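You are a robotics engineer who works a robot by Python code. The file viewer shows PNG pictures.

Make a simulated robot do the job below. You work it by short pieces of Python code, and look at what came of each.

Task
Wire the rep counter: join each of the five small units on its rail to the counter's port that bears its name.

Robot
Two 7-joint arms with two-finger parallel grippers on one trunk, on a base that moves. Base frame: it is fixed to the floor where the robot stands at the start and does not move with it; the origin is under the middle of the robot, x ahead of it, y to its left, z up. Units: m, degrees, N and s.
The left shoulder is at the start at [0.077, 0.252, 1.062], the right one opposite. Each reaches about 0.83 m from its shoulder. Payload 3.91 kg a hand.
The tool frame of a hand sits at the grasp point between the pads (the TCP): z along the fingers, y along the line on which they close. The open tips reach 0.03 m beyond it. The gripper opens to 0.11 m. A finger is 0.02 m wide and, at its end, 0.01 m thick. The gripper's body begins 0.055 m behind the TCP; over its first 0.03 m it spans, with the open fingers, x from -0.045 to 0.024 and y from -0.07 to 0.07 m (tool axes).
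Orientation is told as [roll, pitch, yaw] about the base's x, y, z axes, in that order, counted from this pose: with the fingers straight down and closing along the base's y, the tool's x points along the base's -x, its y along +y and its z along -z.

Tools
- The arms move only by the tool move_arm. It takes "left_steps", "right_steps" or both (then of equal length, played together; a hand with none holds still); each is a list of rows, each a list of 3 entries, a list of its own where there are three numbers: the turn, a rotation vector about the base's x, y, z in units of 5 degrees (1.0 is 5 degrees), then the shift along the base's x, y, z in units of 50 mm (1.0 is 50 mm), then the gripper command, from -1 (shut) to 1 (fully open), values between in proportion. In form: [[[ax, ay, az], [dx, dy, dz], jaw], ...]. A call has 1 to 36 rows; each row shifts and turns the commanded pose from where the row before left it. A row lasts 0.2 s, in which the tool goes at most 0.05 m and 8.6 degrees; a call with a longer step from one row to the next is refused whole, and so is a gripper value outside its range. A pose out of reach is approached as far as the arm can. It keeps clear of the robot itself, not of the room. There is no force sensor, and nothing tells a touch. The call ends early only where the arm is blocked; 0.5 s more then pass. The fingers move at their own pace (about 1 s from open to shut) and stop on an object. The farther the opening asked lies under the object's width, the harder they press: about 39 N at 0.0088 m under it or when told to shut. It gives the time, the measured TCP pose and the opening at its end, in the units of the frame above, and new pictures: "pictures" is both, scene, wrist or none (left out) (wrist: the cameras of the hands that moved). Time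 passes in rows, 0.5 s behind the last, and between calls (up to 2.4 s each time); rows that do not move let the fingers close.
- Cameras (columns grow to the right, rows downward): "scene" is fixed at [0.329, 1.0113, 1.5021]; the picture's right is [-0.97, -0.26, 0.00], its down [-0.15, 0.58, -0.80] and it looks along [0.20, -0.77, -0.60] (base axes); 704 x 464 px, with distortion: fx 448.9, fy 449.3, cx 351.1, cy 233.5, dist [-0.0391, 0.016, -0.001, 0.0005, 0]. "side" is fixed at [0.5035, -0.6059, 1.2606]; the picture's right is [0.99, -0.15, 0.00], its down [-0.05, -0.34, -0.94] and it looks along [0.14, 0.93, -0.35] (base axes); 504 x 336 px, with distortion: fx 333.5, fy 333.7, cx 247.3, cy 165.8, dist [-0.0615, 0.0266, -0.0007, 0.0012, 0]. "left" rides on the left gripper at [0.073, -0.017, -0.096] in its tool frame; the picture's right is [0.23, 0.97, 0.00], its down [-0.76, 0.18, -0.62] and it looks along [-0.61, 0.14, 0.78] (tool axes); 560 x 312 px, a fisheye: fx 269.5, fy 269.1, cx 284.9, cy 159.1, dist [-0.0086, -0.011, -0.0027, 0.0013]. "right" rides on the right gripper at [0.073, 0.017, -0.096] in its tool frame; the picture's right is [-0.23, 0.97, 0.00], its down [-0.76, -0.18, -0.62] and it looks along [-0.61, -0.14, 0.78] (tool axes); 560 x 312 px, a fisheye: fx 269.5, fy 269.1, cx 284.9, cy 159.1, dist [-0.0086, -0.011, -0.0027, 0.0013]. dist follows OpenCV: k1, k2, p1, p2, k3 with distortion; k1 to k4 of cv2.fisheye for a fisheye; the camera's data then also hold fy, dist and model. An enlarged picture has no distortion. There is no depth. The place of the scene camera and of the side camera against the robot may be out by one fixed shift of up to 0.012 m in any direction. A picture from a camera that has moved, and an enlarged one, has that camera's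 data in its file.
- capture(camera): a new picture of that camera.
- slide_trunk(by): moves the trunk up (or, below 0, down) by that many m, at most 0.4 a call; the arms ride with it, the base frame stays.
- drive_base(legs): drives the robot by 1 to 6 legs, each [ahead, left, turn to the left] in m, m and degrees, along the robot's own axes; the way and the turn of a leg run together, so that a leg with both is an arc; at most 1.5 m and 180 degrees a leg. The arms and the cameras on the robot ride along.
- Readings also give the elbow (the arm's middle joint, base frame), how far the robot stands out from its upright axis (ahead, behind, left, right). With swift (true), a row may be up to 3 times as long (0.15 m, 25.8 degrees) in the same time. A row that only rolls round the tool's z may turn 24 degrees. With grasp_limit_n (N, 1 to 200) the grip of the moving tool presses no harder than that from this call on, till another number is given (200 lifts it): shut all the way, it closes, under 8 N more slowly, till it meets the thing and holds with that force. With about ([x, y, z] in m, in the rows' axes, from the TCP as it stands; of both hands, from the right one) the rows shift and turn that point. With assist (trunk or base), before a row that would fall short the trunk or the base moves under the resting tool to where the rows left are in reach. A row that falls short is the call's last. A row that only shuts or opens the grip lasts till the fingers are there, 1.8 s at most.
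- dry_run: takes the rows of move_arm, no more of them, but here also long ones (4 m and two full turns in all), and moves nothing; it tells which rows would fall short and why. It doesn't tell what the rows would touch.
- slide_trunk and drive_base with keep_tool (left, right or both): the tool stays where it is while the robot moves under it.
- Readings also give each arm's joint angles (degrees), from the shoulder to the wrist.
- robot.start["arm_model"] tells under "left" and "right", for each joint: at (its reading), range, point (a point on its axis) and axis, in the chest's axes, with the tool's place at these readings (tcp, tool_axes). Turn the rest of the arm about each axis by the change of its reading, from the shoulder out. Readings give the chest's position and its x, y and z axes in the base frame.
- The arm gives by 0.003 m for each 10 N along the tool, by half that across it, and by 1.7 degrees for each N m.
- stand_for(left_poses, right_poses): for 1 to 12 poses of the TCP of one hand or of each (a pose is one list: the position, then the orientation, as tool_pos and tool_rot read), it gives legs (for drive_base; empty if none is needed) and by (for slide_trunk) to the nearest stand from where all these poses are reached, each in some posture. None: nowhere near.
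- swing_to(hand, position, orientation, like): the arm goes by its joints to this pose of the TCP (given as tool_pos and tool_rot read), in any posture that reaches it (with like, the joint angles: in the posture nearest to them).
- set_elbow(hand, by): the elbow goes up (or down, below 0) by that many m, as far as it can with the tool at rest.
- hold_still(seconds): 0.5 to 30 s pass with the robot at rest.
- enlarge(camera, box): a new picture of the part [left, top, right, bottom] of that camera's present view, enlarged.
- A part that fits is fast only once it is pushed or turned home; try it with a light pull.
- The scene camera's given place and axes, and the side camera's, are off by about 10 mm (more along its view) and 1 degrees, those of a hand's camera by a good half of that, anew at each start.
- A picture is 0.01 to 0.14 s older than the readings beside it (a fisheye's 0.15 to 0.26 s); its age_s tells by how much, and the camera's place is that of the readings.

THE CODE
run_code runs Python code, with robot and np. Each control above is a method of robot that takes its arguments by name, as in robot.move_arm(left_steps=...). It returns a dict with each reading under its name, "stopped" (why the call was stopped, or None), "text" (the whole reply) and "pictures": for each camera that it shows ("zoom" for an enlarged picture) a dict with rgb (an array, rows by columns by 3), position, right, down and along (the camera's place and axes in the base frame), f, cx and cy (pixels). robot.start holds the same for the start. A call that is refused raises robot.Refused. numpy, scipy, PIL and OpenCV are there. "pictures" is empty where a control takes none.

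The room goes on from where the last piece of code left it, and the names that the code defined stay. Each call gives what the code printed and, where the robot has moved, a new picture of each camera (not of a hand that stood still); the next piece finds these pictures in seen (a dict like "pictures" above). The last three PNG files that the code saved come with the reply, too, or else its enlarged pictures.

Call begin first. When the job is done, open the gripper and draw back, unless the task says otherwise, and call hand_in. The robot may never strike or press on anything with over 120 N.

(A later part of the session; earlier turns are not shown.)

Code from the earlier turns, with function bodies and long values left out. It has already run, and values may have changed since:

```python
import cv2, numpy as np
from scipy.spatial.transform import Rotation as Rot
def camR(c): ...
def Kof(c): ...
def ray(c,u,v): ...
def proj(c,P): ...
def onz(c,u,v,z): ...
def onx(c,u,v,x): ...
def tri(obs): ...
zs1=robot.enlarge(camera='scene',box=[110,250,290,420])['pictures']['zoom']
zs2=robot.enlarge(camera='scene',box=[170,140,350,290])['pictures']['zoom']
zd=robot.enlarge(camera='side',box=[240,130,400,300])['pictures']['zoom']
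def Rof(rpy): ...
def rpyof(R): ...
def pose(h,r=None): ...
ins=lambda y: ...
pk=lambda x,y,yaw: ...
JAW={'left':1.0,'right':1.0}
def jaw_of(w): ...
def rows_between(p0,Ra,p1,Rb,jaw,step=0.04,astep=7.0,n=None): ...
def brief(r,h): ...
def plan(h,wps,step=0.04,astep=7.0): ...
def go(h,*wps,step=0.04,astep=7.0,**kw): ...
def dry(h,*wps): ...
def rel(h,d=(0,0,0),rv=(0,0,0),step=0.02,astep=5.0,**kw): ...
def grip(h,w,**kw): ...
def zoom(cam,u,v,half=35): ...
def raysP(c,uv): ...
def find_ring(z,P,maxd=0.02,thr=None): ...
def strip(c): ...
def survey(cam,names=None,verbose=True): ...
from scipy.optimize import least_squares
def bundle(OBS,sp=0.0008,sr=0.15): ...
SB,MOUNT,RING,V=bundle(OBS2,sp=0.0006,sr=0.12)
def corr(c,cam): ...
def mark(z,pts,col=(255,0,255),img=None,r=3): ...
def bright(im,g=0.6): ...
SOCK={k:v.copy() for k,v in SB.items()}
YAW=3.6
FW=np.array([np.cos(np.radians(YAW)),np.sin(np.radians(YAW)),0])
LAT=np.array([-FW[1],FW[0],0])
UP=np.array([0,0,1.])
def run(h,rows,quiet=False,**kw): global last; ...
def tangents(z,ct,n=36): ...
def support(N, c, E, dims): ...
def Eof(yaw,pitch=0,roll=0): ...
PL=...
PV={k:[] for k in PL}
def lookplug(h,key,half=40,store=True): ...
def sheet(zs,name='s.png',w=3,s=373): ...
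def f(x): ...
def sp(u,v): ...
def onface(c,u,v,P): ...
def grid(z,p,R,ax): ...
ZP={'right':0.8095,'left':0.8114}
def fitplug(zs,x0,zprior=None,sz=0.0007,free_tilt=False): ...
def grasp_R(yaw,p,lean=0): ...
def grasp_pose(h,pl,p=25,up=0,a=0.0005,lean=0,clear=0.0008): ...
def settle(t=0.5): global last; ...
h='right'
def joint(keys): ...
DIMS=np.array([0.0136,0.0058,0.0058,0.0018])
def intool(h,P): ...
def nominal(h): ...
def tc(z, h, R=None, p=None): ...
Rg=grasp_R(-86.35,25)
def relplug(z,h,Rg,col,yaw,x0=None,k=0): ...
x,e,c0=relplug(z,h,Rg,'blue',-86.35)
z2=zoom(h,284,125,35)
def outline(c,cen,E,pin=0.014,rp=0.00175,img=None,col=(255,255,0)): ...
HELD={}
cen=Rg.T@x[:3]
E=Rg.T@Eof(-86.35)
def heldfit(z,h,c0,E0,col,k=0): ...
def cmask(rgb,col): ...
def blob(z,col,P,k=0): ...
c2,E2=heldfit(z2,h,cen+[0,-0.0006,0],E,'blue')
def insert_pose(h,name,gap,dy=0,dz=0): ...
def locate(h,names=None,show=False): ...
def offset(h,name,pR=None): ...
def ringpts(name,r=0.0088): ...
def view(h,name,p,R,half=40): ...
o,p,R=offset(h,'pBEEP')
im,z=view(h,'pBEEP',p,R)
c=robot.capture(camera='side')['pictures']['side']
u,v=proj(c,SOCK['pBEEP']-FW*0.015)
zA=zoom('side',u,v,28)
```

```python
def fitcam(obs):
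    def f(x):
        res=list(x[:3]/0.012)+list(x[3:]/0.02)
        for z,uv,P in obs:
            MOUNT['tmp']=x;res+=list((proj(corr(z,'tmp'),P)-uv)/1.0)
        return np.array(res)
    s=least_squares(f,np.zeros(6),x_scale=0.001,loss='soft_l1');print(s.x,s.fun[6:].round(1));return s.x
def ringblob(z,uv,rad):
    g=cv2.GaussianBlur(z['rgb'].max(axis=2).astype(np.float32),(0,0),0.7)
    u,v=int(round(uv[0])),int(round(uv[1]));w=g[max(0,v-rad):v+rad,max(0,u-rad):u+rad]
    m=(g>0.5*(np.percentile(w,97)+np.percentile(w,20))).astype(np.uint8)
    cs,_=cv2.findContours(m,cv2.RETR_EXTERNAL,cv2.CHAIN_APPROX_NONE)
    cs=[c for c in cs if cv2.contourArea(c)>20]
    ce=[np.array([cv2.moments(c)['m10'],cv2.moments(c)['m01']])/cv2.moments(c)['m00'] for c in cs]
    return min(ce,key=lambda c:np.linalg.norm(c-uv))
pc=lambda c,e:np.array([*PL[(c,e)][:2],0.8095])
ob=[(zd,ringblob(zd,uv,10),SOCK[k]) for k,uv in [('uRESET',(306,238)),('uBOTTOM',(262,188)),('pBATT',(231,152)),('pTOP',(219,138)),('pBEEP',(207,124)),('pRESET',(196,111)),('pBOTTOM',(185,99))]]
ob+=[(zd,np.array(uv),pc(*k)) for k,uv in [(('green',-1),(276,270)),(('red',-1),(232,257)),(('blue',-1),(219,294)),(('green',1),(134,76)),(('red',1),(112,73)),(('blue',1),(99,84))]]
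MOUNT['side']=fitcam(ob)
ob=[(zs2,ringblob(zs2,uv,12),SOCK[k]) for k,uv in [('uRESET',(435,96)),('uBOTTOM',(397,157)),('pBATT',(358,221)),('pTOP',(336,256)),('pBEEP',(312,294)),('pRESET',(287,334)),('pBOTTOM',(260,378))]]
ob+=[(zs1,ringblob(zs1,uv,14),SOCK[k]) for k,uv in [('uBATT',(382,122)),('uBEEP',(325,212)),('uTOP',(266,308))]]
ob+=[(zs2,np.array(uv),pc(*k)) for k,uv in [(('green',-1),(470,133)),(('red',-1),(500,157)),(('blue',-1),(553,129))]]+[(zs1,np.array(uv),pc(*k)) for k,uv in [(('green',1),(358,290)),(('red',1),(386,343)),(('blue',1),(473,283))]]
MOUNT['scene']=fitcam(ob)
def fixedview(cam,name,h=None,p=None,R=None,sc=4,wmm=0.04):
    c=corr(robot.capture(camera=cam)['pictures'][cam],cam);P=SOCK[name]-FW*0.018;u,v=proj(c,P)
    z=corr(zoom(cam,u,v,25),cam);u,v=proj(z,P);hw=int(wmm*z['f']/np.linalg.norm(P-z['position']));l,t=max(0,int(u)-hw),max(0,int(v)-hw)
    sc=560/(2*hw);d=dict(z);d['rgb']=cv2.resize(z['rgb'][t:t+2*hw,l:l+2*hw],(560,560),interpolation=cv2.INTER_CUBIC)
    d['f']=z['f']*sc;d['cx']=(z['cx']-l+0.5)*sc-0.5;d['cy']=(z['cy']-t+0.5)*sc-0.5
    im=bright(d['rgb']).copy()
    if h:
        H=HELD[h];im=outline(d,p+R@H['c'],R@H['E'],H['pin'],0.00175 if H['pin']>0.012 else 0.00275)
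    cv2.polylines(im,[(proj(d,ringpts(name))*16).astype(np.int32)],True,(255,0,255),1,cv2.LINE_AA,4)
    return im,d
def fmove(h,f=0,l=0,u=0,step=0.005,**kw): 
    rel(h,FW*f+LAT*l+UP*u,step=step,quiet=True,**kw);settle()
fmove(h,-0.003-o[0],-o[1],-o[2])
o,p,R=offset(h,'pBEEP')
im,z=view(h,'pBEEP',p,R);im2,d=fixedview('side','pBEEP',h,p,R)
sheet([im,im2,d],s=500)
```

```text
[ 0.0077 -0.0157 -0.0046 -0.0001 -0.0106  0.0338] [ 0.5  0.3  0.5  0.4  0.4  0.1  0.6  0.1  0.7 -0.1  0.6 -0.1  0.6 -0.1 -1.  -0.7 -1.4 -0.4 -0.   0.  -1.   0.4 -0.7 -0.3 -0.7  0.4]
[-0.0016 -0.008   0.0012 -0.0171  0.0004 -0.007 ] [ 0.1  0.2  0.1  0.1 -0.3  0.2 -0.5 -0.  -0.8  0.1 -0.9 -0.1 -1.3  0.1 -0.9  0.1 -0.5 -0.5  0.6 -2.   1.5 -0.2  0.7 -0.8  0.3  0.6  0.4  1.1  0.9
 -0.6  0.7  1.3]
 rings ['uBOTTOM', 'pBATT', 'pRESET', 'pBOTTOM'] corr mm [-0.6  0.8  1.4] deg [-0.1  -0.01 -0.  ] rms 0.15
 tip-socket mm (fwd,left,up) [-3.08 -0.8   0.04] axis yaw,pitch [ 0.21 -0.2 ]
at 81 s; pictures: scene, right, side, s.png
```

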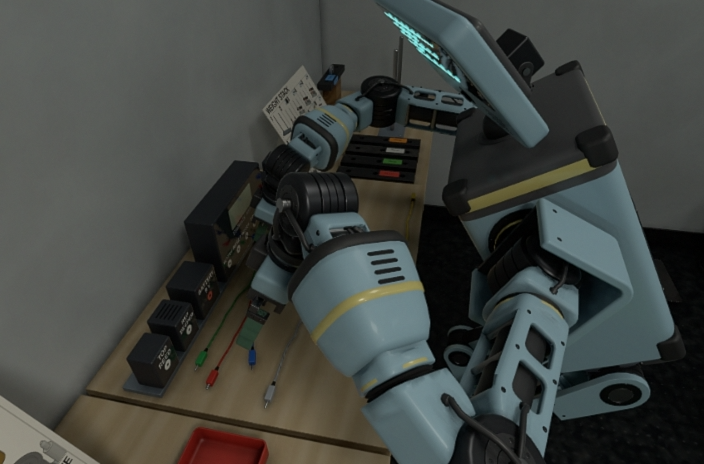

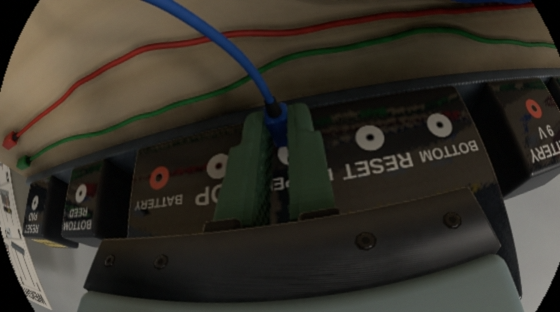

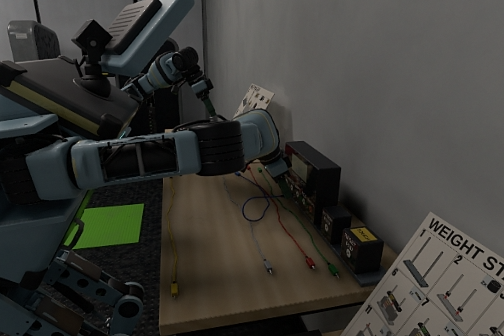

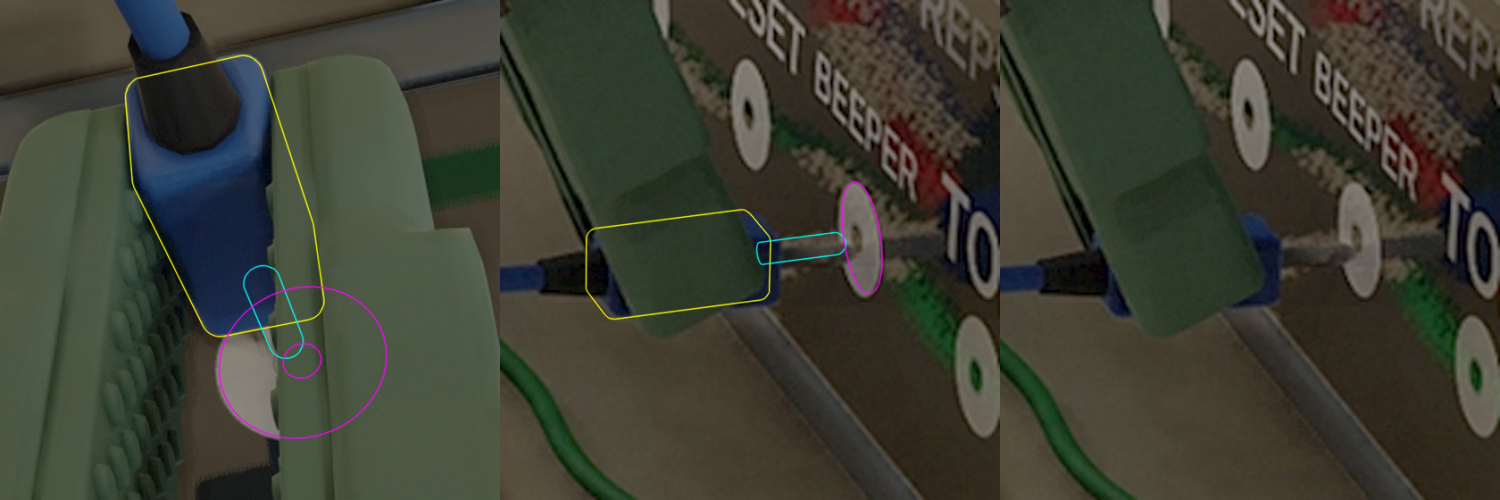

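```python
DIMS=DIMS*1.01
t=tc(z,h);HELD[h]['c']=t['position']+1.01*(HELD[h]['c']-t['position']);print(HELD[h]['c'])
x,e,_=relplug(c0,h,Rg,'blue',-86.35);print('contact',x[:4],Rg.T@x[:3])
o,p,R=offset(h,'pBEEP',(p,R))
fmove(h,0,-o[1],-o[2])
o,p,R=offset(h,'pBEEP')
im,z=view(h,'pBEEP',p,R);im2,d=fixedview('side','pBEEP',h,p,R,wmm=0.03)
sheet([im,im2,d],s=500)
```

```text
[-0.0019 -0.0011  0.0281]
contact [  0.0006  -0.0131  -0.0245 -86.1442] [-0.0015 -0.0002  0.0277]
 tip-socket mm (fwd,left,up) [-1.76 -0.98 -0.77] axis yaw,pitch [ 0.21 -0.2 ]
 rings ['uBOTTOM', 'pBATT', 'pRESET', 'pBOTTOM', 'uBATT'] corr mm [1.3 0.1 0.1] deg [-0.06 -0.01 -0.02] rms 0.18
 tip-socket mm (fwd,left,up) [-2.09  0.17  0.31] axis yaw,pitch [ 0.22 -0.29]
at 82 s; pictures: scene, side, s.png
```

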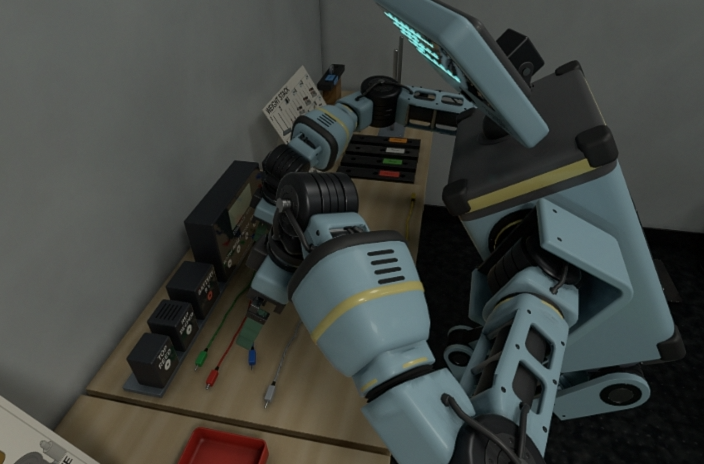

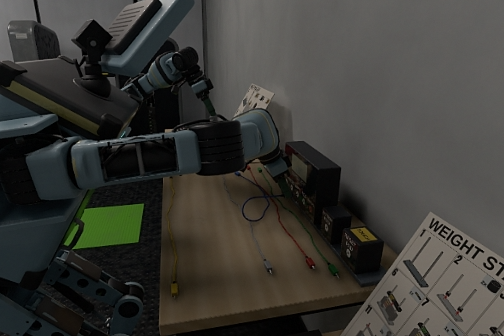

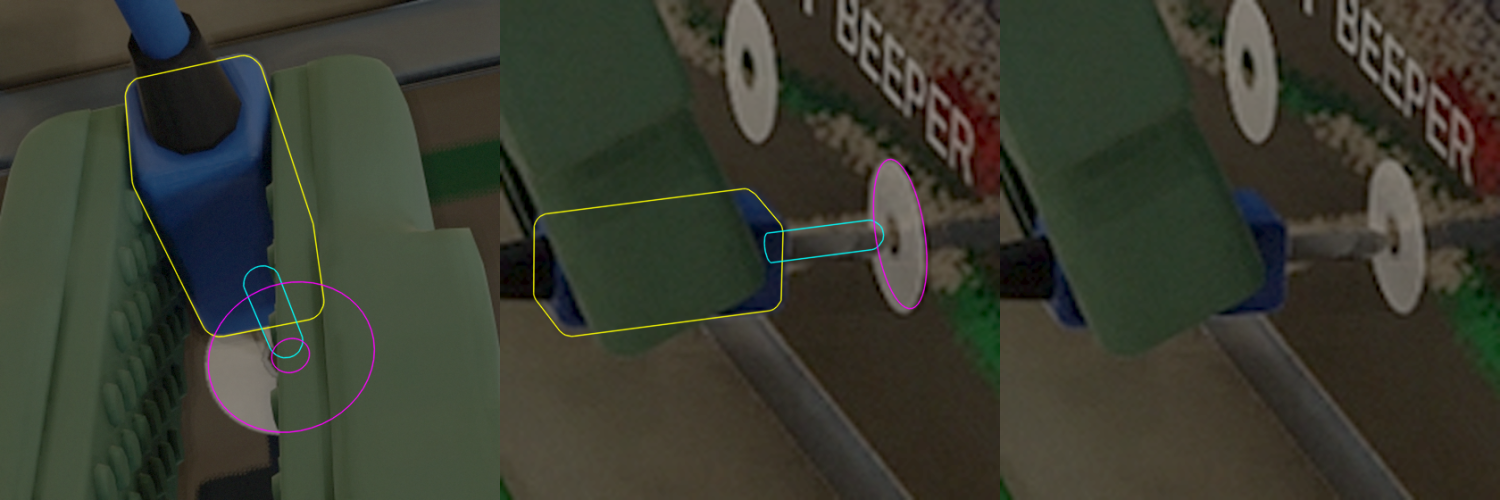

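```python
fmove(h,0.007,step=0.002)
o,p,R=offset(h,'pBEEP')
im,z=view(h,'pBEEP',p,R);im2,d=fixedview('side','pBEEP',h,p,R,wmm=0.03)
sheet([im,im2,d],s=500)
```

```text
rings ['uBOTTOM', 'pBATT', 'pTOP', 'pRESET', 'pBOTTOM'] corr mm [-0.3  0.6  0.7] deg [-0.06 -0.01 -0.03] rms 0.13
 tip-socket mm (fwd,left,up) [3.63 0.24 0.93] axis yaw,pitch [ 0.08 -0.31]
at 83 s; pictures: scene, right, side, s.png
```

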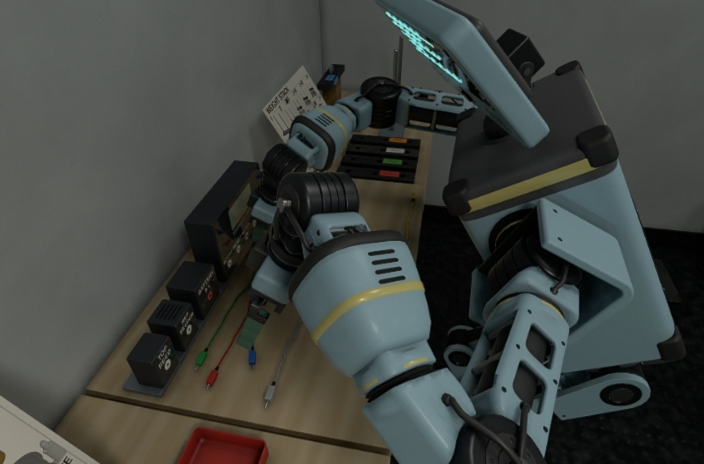

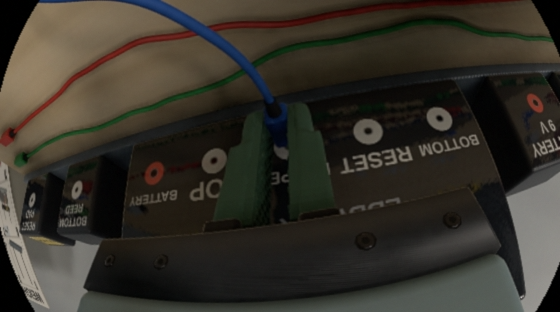

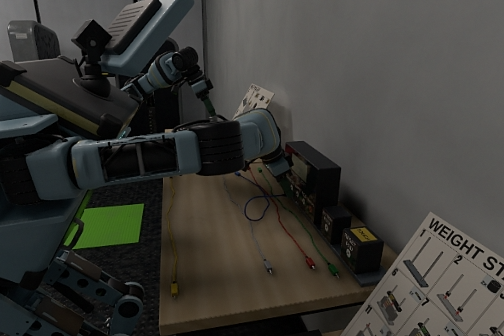

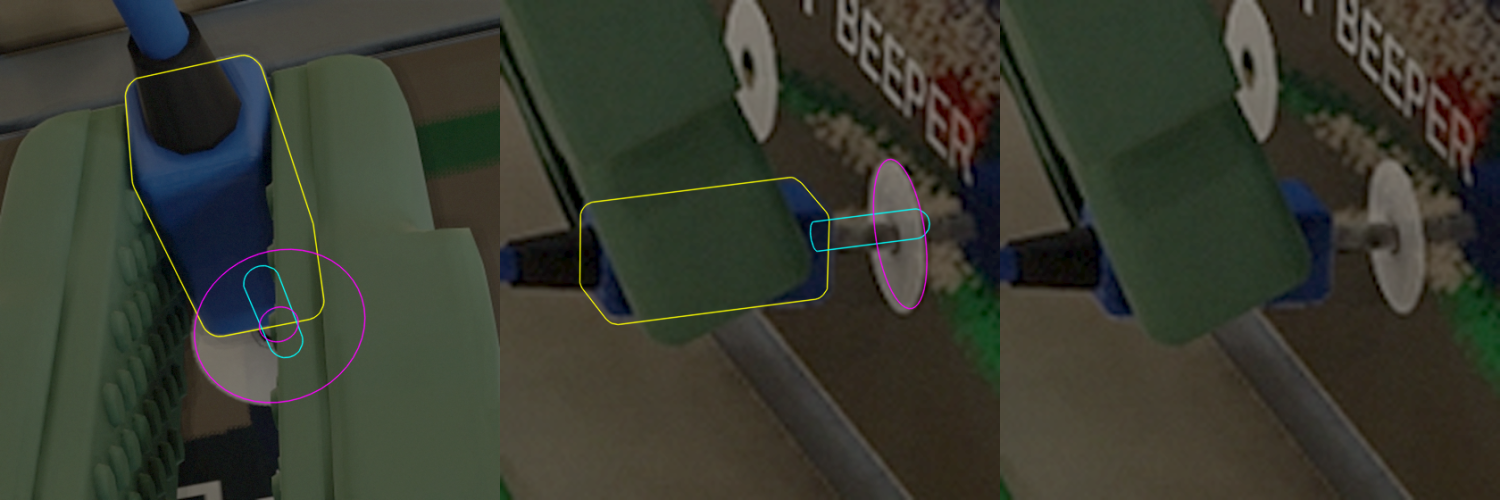

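```python
for f_,u_ in [(0.004,-0.0005),(0.004,0),(0.003,0)]:
    fmove(h,f_,0,u_,step=0.002)
    o,p,R=offset(h,'pBEEP')
im,z=view(h,'pBEEP',p,R);im2,d=fixedview('side','pBEEP',h,p,R,wmm=0.03)
sheet([im,im2,d],s=500)
```

```text
rings ['uBOTTOM', 'pBATT', 'pTOP', 'pRESET', 'pBOTTOM'] corr mm [-0.1  0.8  0.6] deg [-0.04 -0.   -0.08] rms 0.18
 tip-socket mm (fwd,left,up) [7.12 0.21 0.92] axis yaw,pitch [ 0.22 -0.31]
 rings ['uBOTTOM', 'pBATT', 'pTOP', 'pRESET', 'pBOTTOM'] corr mm [-0.4  0.6  0.2] deg [-0.06 -0.   -0.03] rms 0.23
 tip-socket mm (fwd,left,up) [8.71 0.22 0.9 ] axis yaw,pitch [ 0.09 -0.59]
 rings ['uBOTTOM', 'pBATT', 'pTOP', 'pRESET', 'pBOTTOM'] corr mm [-0.1  1.4  1.4] deg [-0.08 -0.01 -0.04] rms 0.16
 tip-socket mm (fwd,left,up) [12.83  0.22  0.83] axis yaw,pitch [ 0.13 -0.6 ]
at 87 s; pictures: scene, right, side, s.png
```

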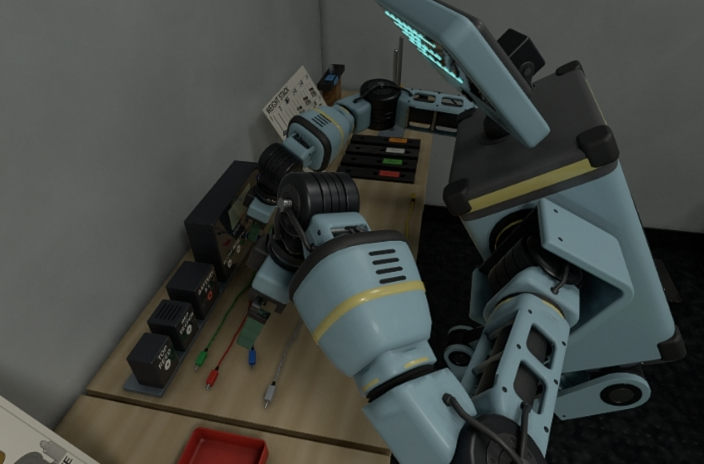

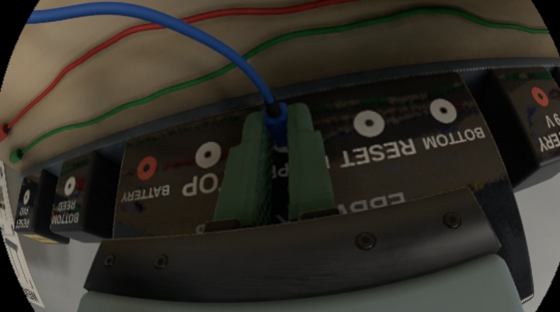

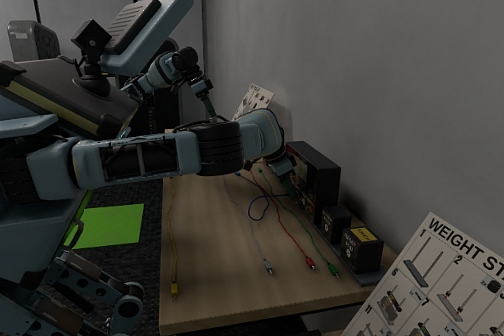

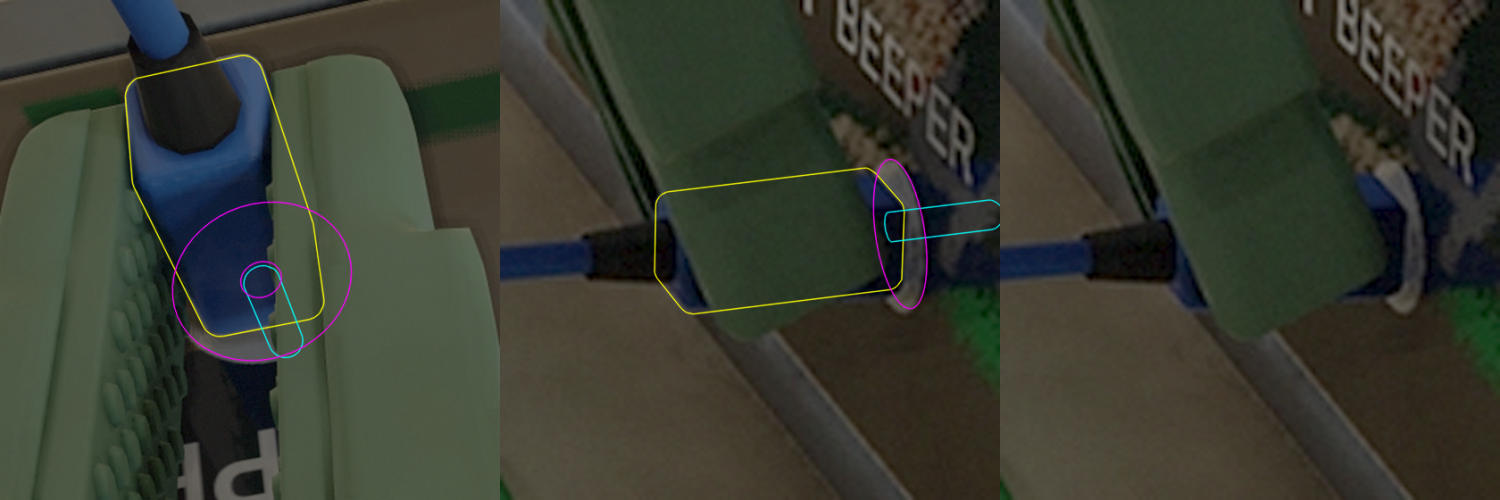

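```python
for f_,u_ in [(0.002,0),(0.0015,0)]:
    fmove(h,f_,0,u_,step=0.002)
    o,p,R=offset(h,'pBEEP')
im,z=view(h,'pBEEP',p,R);im2,d=fixedview('side','pBEEP',h,p,R,wmm=0.03)
heldfit(z,h,HELD[h]['c'],HELD[h]['E'],'blue')
sheet([im,im2,d],s=500)
```

```text
rings ['uBOTTOM', 'pBATT', 'pTOP', 'pRESET', 'pBOTTOM'] corr mm [-0.9  0.6  0.3] deg [-0.16 -0.01 -0.12] rms 0.2
 tip-socket mm (fwd,left,up) [12.93  0.2   0.81] axis yaw,pitch [ 0.13 -0.71]
 rings ['uBOTTOM', 'pBATT', 'pTOP', 'pRESET', 'pBOTTOM'] corr mm [-0.9  0.5 -0.8] deg [-0.05  0.   -0.01] rms 0.18
 tip-socket mm (fwd,left,up) [12.91  0.2   0.79] axis yaw,pitch [ 0.09 -0.98]
held shift mm [ 0.2217  0.1443 -0.2435] pitch -0.05 n 54 rms 0.085
at 89 s; pictures: scene, side, s.png
```

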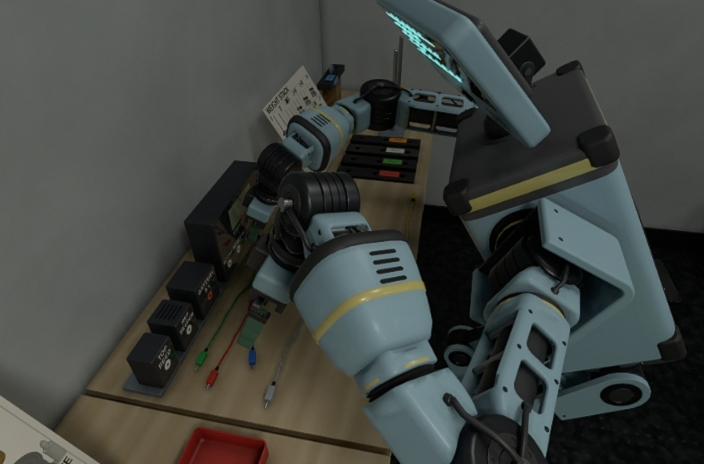

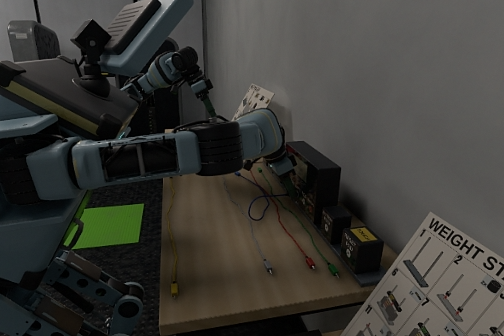

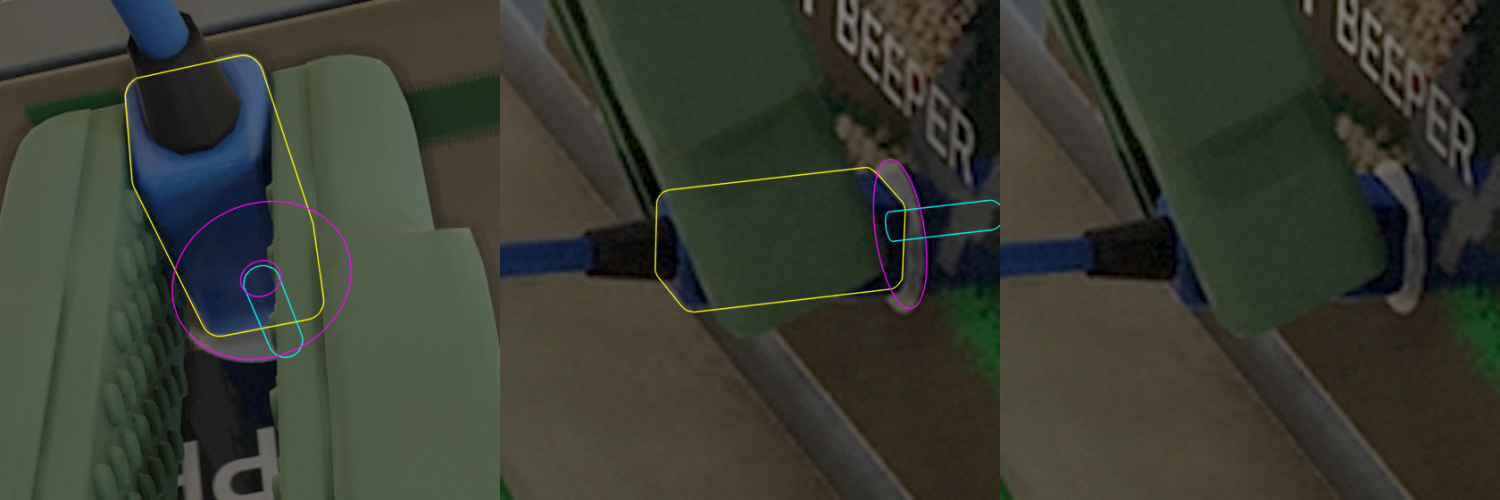

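```python
fmove(h,-0.005,step=0.002)
o,p,R=offset(h,'pBEEP')
grip(h,0.03);settle()
z=zoom(h,284,135,40)
rel(h,-FW*0.01+UP*0.04,step=0.015);settle()
im2,d=fixedview('side','pBEEP',wmm=0.03)
c=corr(robot.capture(camera=h)['pictures'][h],h);u,v=proj(c,SOCK['pBEEP']-FW*0.01);zz=zoom(h,u,v,35)
sheet([z,d,zz],s=500)
```

```text
rings ['uBOTTOM', 'pBATT', 'pTOP', 'pRESET', 'pBOTTOM'] corr mm [ 0.4  0.6 -0.6] deg [-0.02 -0.   -0.09] rms 0.16
 tip-socket mm (fwd,left,up) [12.9   0.19  0.82] axis yaw,pitch [-0.02 -0.55]
right t 90.7 pos [0.7578, 0.2642, 0.8698] rot [-0.1, -24.4, 3.6] w 0.0299 q [128.2, 4.8, -100.9, 72.4, 75.6, -71.7, 68.3] elb [0.5309, -0.0082, 1.0814] stop None
right t 92.2 pos [0.7479, 0.2622, 0.9084] rot [-0.1, -24.4, 3.6] w 0.0299 q [130.3, 6.0, -98.8, 75.2, 77.1, -74.7, 68.8] elb [0.5309, -0.0163, 1.1025] stop None
at 93 s; pictures: scene, right, side, s.png
```

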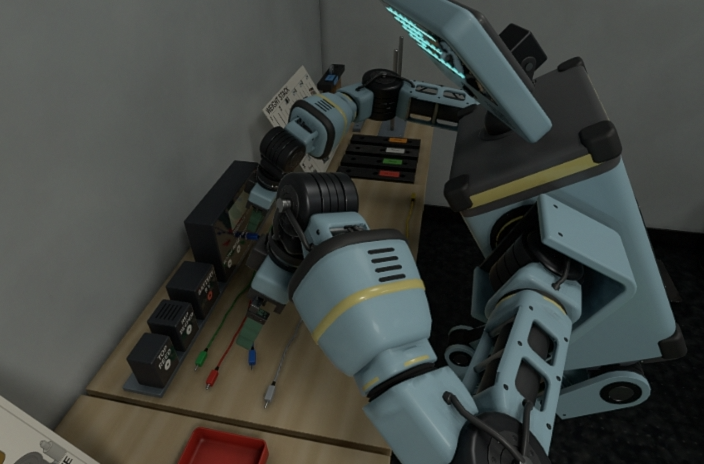

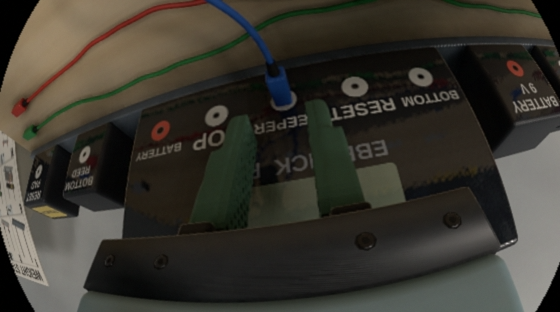

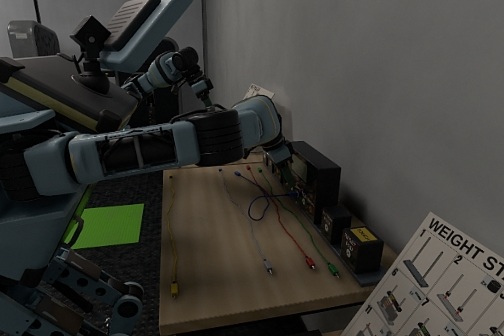

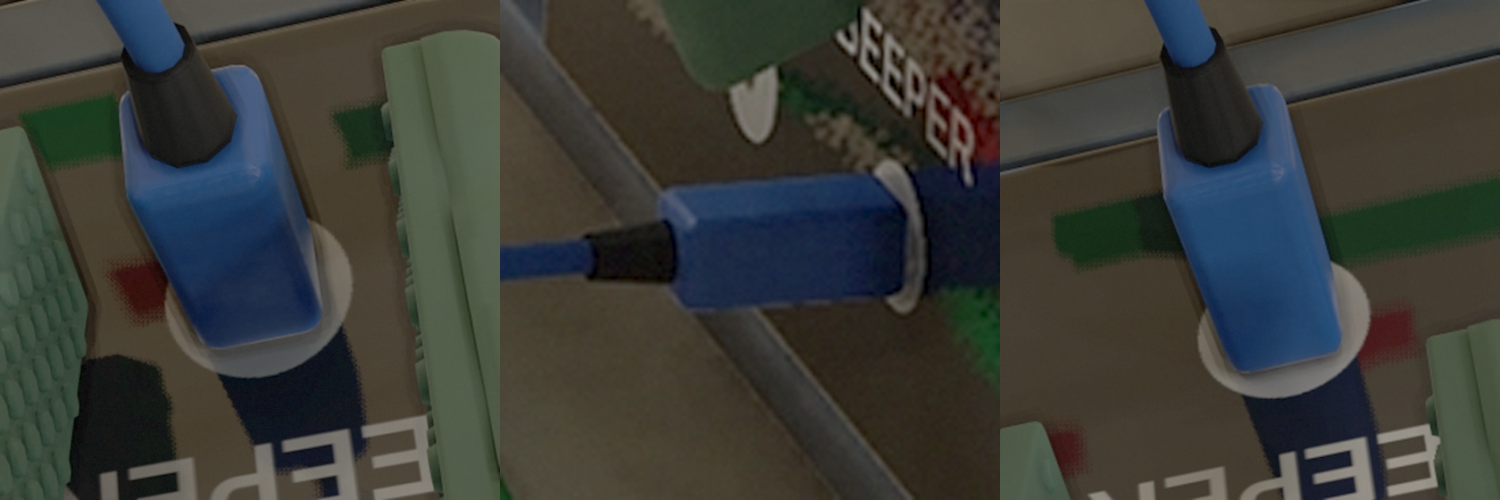

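```python
def seat(h,name,col,pin=0.014,extra=None):
    p,R=locate(h);c=tc(robot.capture(camera=h)['pictures'][h],h,R,p);P=SOCK[name]-FW*DIMS[0];u,v=proj(c,P)
    z=tc(zoom(h,u,v,35),h,R,p);z['ct']=blob(z,col,P);T=tangents(z,z['ct'])
    def mk(x):
        E=Eof(YAW+x[1]*1000,x[2]*1000,x[3]*1000);return SOCK[name]+LAT*x[4]+UP*x[5]-E[:,0]*(DIMS[0]+x[0]),E
    s=least_squares(lambda x:np.r_[[(support(N,*mk(x),DIMS)-d)/0.00015 for N,d in T],x[4:]/0.0001],np.zeros(6),loss='soft_l1',x_scale=0.001)
    print(name,col,'gap mm, yaw, pitch, roll, dl, du',(s.x*1000).round(2),'rms',np.std(s.fun).round(2))
    return outline(z,*mk(s.x),pin)
i1=seat(h,'pBEEP','blue')
rel(h,FW*0.009-UP*0.0395,step=0.015);settle()
grip(h,0.0,grasp_limit_n=1.5);settle(1.0)
za=zoom(h,284,135,40)
fmove(h,-0.005,step=0.001)
zb=zoom(h,284,135,40)
grip(h,0.03,grasp_limit_n=200)
rel(h,-FW*0.004+UP*0.04,step=0.015);settle()
i2=seat(h,'pBEEP','blue')
sheet([i1,za,zb,i2],w=4,s=380)
```

```text
rings ['uBOTTOM', 'pBATT', 'pTOP', 'pRESET', 'pBOTTOM', 'uBATT'] corr mm [ 0.6 -0.9 -0.8] deg [ 0.04  0.   -0.04] rms 0.22
pBEEP blue gap mm, yaw, pitch, roll, dl, du [-0.54  0.78 -2.66  0.75  0.1   0.02] rms 0.69
right t 93.6 pos [0.7586, 0.2623, 0.8683] rot [-0.1, -24.3, 3.6] w 0.0299 q [126.4, 4.8, -100.1, 72.1, 74.2, -71.9, 68.2] elb [0.5289, -0.0076, 1.0861] stop None
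right t 96.3 pos [0.7584, 0.2622, 0.8687] rot [-0.1, -24.4, 3.6] w 0.0116 q [126.4, 4.9, -100.1, 72.2, 74.2, -71.9, 68.2] elb [0.5289, -0.0076, 1.0861] stop None
right t 99.8 pos [0.7538, 0.2628, 0.8701] rot [-0.2, -24.5, 3.7] w 0.0299 q [127.8, 5.3, -102.0, 73.9, 75.5, -70.8, 69.5] elb [0.5302, -0.0114, 1.0891] stop None
right t 100.8 pos [0.7477, 0.2628, 0.9102] rot [-0.2, -24.4, 3.7] w 0.0299 q [130.8, 6.0, -99.1, 75.3, 77.6, -74.5, 68.7] elb [0.5289, -0.0153, 1.1083] stop None
 rings ['uBOTTOM', 'pBATT', 'pTOP', 'pRESET', 'pBOTTOM'] corr mm [0.2 1.  0.3] deg [ 0.04 -0.    0.04] rms 0.16
pBEEP blue gap mm, yaw, pitch, roll, dl, du [-0.24  1.58 -4.08  1.59  0.03  0.03] rms 0.64
at 101 s; pictures: scene, side, s.png
```

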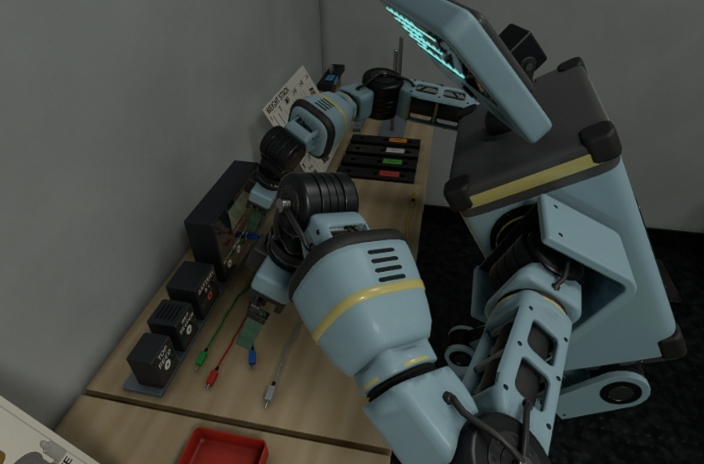

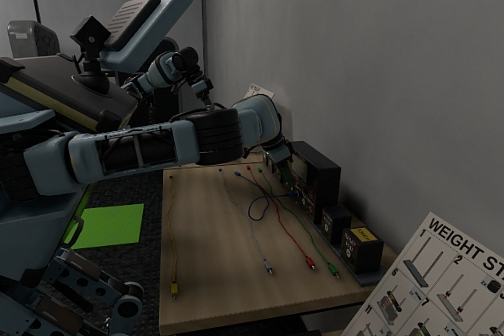

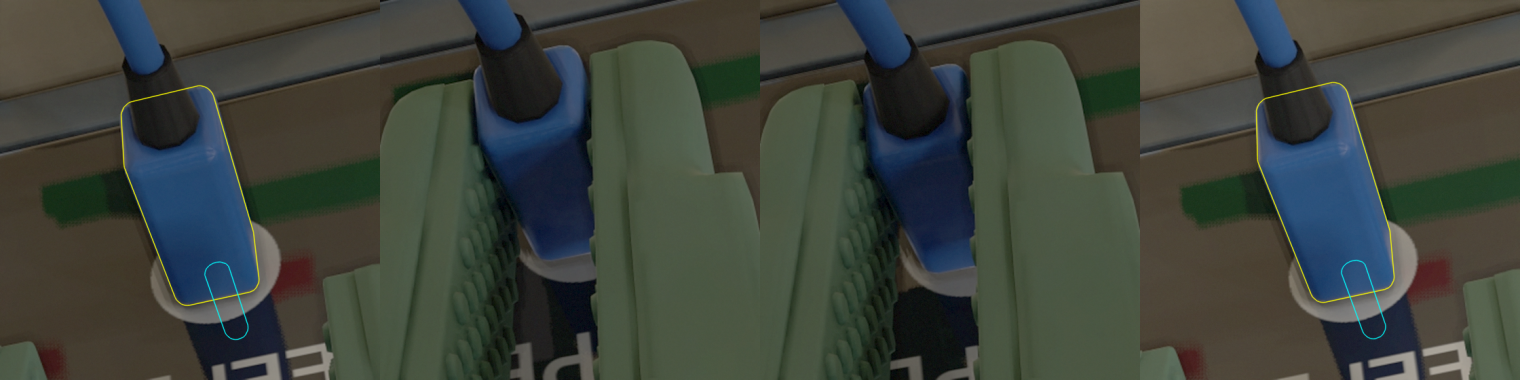

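```python
JAW[h]=jaw_of(0.024)
key=('green',-1);PL[key]=[0.7722,-0.0453,0.8075,-86.4];ZP['right']=0.8075
go(h,[0.70,0.25,0.96,0,-25,3.6],[0.68,0.08,0.97,0,-10,-45],[0.72,-0.04,0.93,0,0,-86.4]);settle()
z=lookplug(h,key,half=45,store=False);x,e=fitplug([z],PL[key],ZP[h]);print(x,e)
im=outline(z,x[:3],Eof(x[3]))
for dx in(0.01,0.02,0.03):
    im=mark(z,[np.array([x[0],x[1],0.8017])+FW*dx+LAT*t for t in(-0.02,0,0.02)],(255,0,255),im)
sheet([im],s=560)
```

```text
right t 105.2 pos [0.7207, -0.0384, 0.9294] rot [-0.1, -0.1, -86.3] w 0.0235 q [130.8, 41.7, -95.2, 80.8, 96.4, -91.9, 125.4] elb [0.4627, -0.2124, 1.1054] stop None
[  0.7718  -0.0451   0.8086 -86.4646  -0.0019  -0.0011] 0.8929501701795428
at 106 s; pictures: scene, right, side, s.png
```

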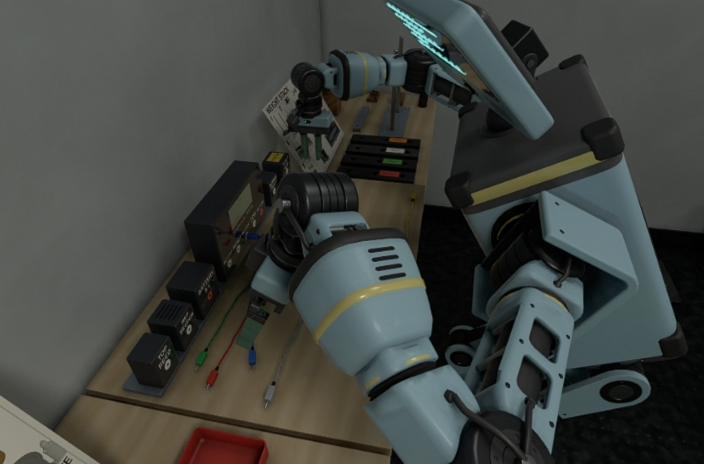

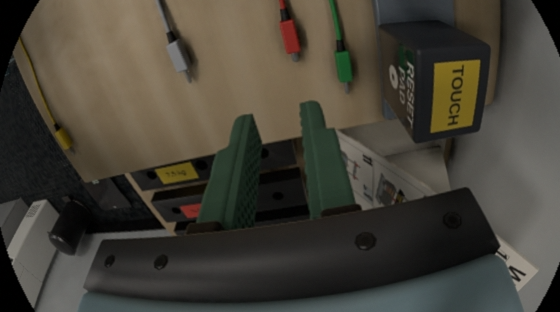

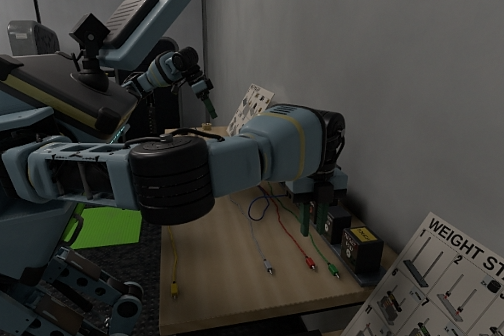

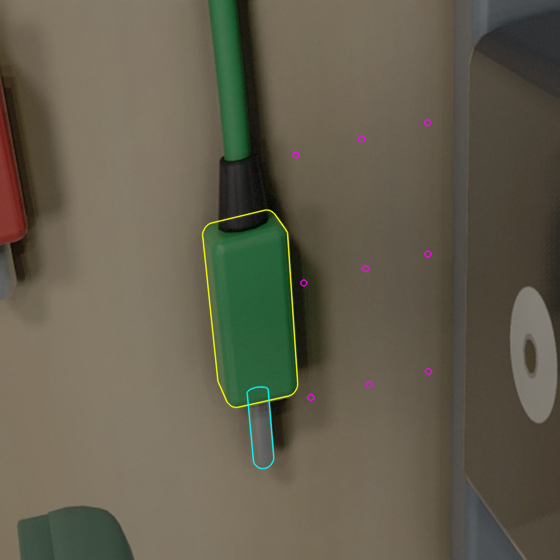

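```python
c=corr(seen['right'],'right');print('pad top',onface(c,421,48,SOCK['uRESET']),onface(c,415,141,SOCK['uRESET']))
PL[key]=[*x[:2],0.8078,x[3]]
g=grasp_pose(h,PL[key],p=0,lean=10,up=0.0,a=-0.001);print(np.array(g))
Rg2=Rof(g[3:])
for yy in(-0.06,0.06): print(np.array(g[:3])+Rg2@np.array([0,yy,-0.055]))
go(h,grasp_pose(h,PL[key],p=0,lean=10,up=0.07,a=-0.001),grasp_pose(h,PL[key],p=0,lean=10,up=0.015,a=-0.001),step=0.015);settle()
c=corr(robot.capture(camera='side')['pictures']['side'],'side');u,v=proj(c,[0.79,-0.045,0.865]);zA=zoom('side',u,v,45)
c=corr(robot.capture(camera='scene')['pictures']['scene'],'scene');u,v=proj(c,[0.79,-0.045,0.865]);zB=zoom('scene',u,v,40)
sheet([zA,zB],s=700)
```

```text
pad top [ 0.8025 -0.0076  0.8905] [ 0.8068 -0.0755  0.8852]
[  0.7667  -0.0444   0.8342  10.       0.     -86.4646]
[ 0.6982 -0.0486  0.878 ]
[ 0.8162 -0.0413  0.8988]
right t 107.7 pos [0.7676, -0.046, 0.849] rot [9.9, -0.2, -86.5] w 0.0235 q [122.8, 40.5, -96.8, 76.9, 86.4, -75.8, 123.8] elb [0.4702, -0.2033, 1.0625] stop None
at 108 s; pictures: scene, right, side, s.png
```

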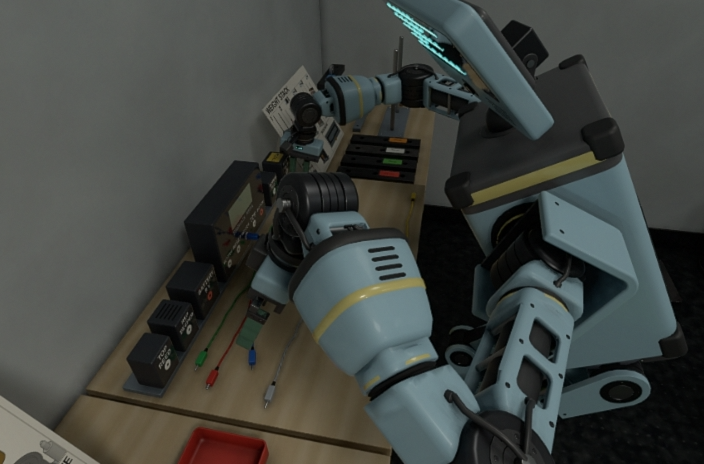

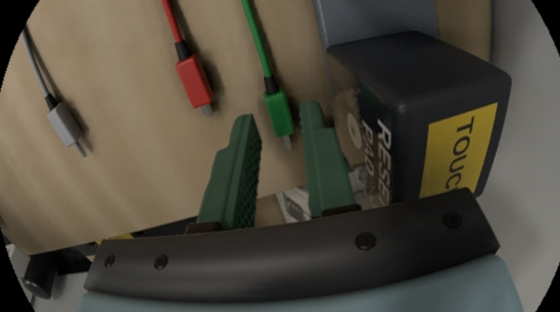

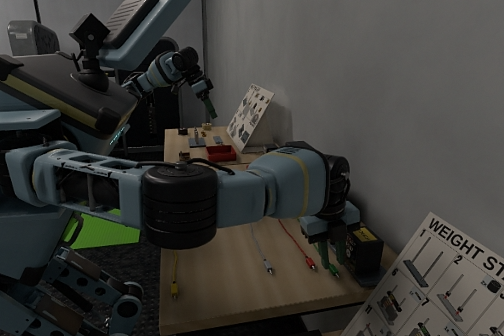

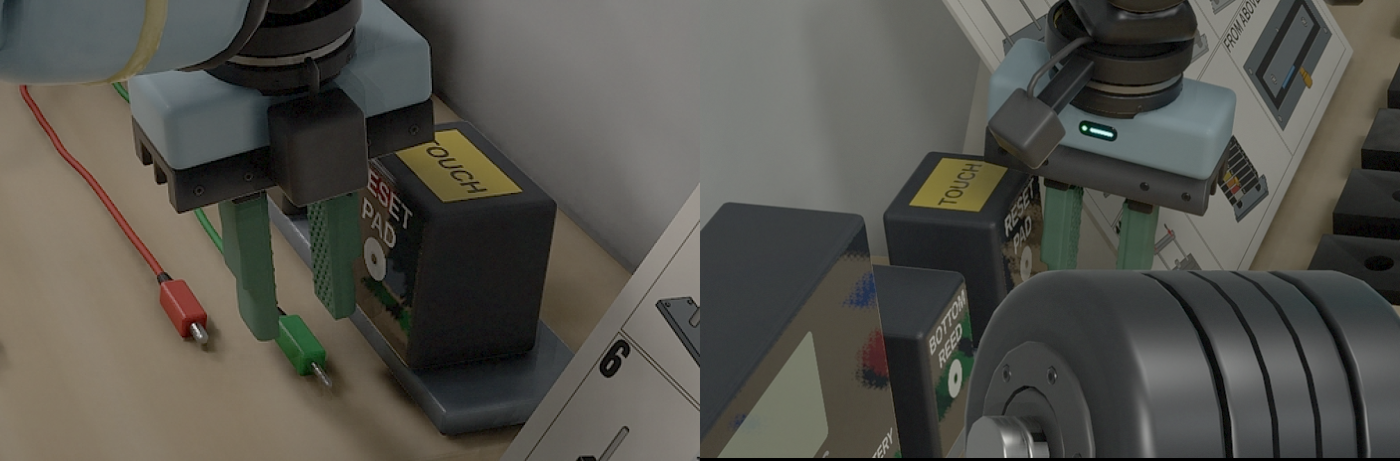

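```python
print(tri([(corr(zA,'side'),557*504/700,201*504/700),(corr(zB,'scene'),230*704/700,153*704/700)]))
z=zoom(h,280,112,35)
x,e,c=relplug(z,h,Rg2,'green',-86.4,x0=np.array([0.005,0,-0.041]));print(x[:4],e)
want=np.array(PL[key][:3])-g[:3];print(want)
rel(h,x[:3]-want+[0,0,0.0008],step=0.005);settle()
z=zoom(h,284,125,35)
x,e,c=relplug(z,h,Rg2,'green2',-86.4,x0=want);print(x[:4],e)
sheet([c],s=500)
```

```text
(array([ 0.8659, -0.0736,  0.8847]), [0.0006, 0.0006])
[  0.0057  -0.0006  -0.0421 -86.2925] 0.39509426134068804
[ 0.0051 -0.0007 -0.0264]
right t 109.2 pos [0.7669, -0.0455, 0.8338] rot [9.9, -0.2, -86.5] w 0.0235 q [121.2, 40.4, -96.9, 76.5, 85.6, -74.4, 123.8] elb [0.4702, -0.2037, 1.0568] stop None
[  0.0057  -0.001   -0.0291 -86.3874] 0.6090872391892703
at 110 s; pictures: scene, right, side, s.png
```

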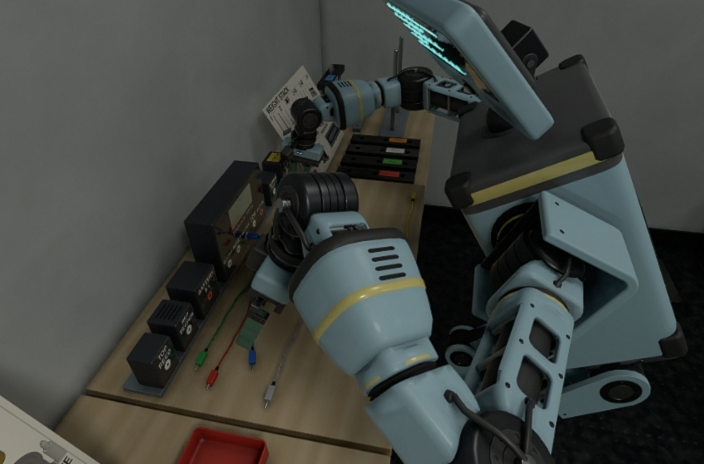

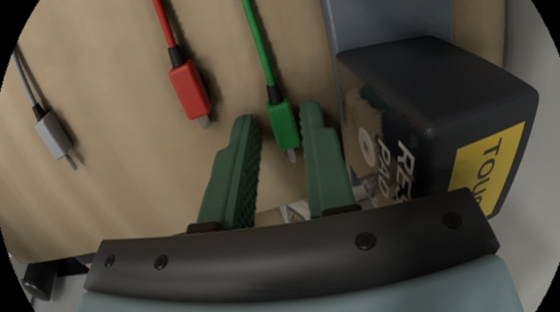

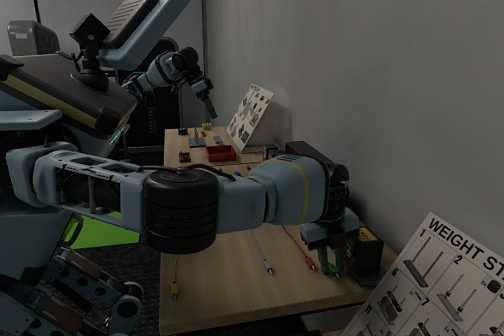

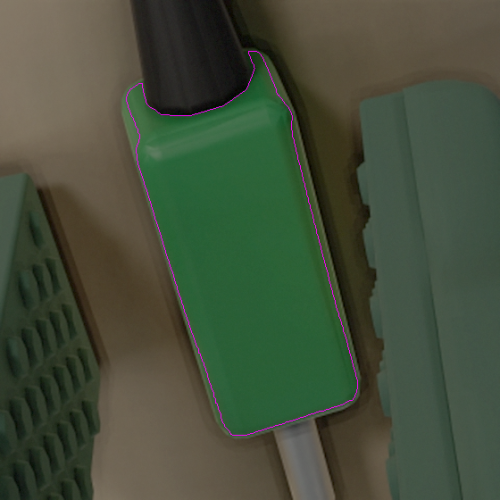

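```python
x,e,c=relplug(z,h,Rg2,'green',-86.4,x0=want);print(x[:4],e)
grip(h,0.0);settle()
rel(h,(-0.012,0,0.03),step=0.01)
go(h,[0.685,-0.04,0.865,0,0,-92],step=0.02);settle()
z=zoom(h,284,125,35)
sheet([z],s=450)
```

```text
[  0.0055   0.      -0.0273 -86.3317] 0.4635311557868444
right t 110.5 pos [0.7662, -0.0456, 0.8353] rot [10.0, -0.1, -86.5] w 0.0107 q [121.2, 40.4, -96.8, 76.5, 85.6, -74.4, 123.8] elb [0.4702, -0.2037, 1.0568] stop None
right t 112.4 pos [0.7561, -0.0458, 0.8633] rot [9.9, -0.2, -86.5] w 0.0107 q [123.7, 42.3, -95.4, 80.4, 86.2, -77.9, 125.3] elb [0.465, -0.214, 1.0717] stop None
right t 113.7 pos [0.6839, -0.0395, 0.8655] rot [0.1, 0.3, -92.2] w 0.0107 q [123.9, 47.1, -95.4, 91.8, 91.5, -85.8, 137.0] elb [0.4484, -0.2331, 1.0753] stop None
at 114 s; pictures: scene, right, side, s.png
```

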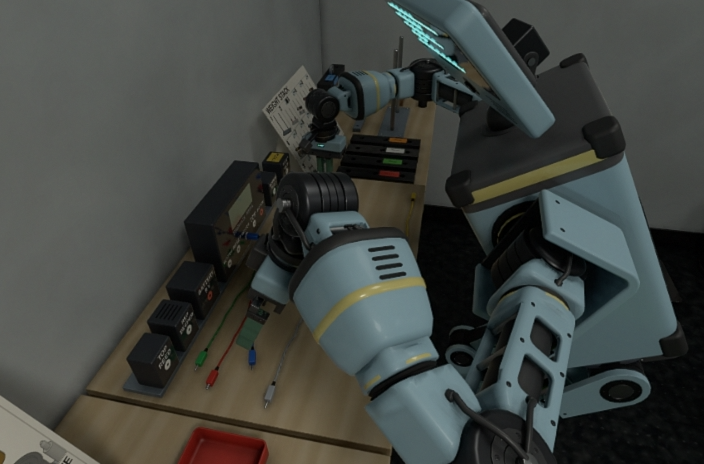

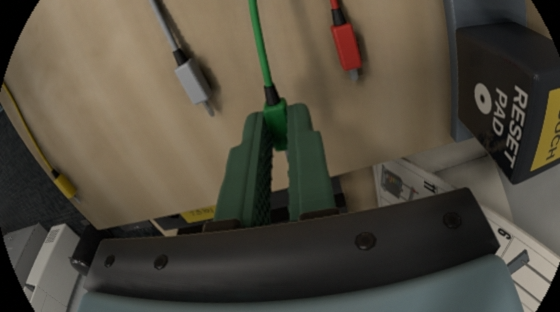

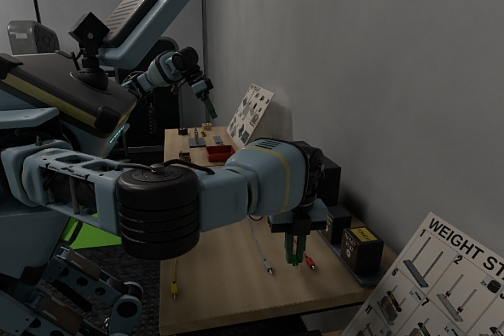

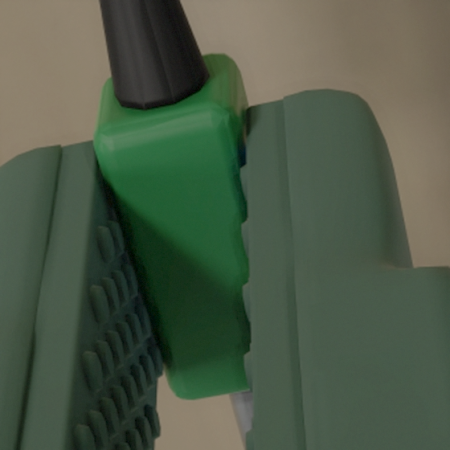

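```python
rel(h,(0,0,-0.029),step=0.008);settle()
grip(h,0.028);settle()
rel(h,(0,0,0.025),step=0.01);settle()
PL[key]=[0.684,-0.040,0.8076,-92];PV[key]=[]
z=lookplug(h,key,half=35);x,e=fitplug([z],PL[key],ZP[h],free_tilt=True);print(x,e)
PL[key]=[*x[:2],0.8076,x[3]]
go(h,grasp_pose(h,PL[key],up=0.02));settle()
z2=lookplug(h,key,half=35);x,e=fitplug([z2],PL[key],ZP[h],free_tilt=True);print(x,e)
sheet([z,z2],s=450)
```

```text
right t 115.3 pos [0.6835, -0.0387, 0.8386] rot [0.1, 0.3, -92.2] w 0.0107 q [121.6, 47.3, -95.4, 91.9, 89.6, -83.9, 137.1] elb [0.448, -0.2368, 1.0573] stop None
right t 116.4 pos [0.6835, -0.0387, 0.8388] rot [0.1, 0.3, -92.2] w 0.0277 q [121.7, 47.3, -95.4, 92.0, 89.6, -83.9, 137.1] elb [0.4455, -0.2361, 1.0584] stop None
right t 117.8 pos [0.6843, -0.0391, 0.8616] rot [0.1, 0.4, -92.2] w 0.0277 q [123.5, 47.5, -93.9, 92.3, 91.0, -86.7, 137.0] elb [0.4445, -0.2361, 1.0694] stop None
[  0.6835  -0.0407   0.8077 -92.6271  -0.288    0.4878] 0.21074957391176058
right t 119.7 pos [0.6847, -0.0297, 0.854] rot [-0.1, -25.2, -92.6] w 0.0277 q [128.1, 34.8, -104.3, 90.1, 81.2, -100.4, 147.0] elb [0.4912, -0.1763, 1.0826] stop None
[  0.6831  -0.0396   0.8078 -92.7026   0.0709   0.4955] 0.2575518026443093
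at 120 s; pictures: scene, right, side, s.png
```

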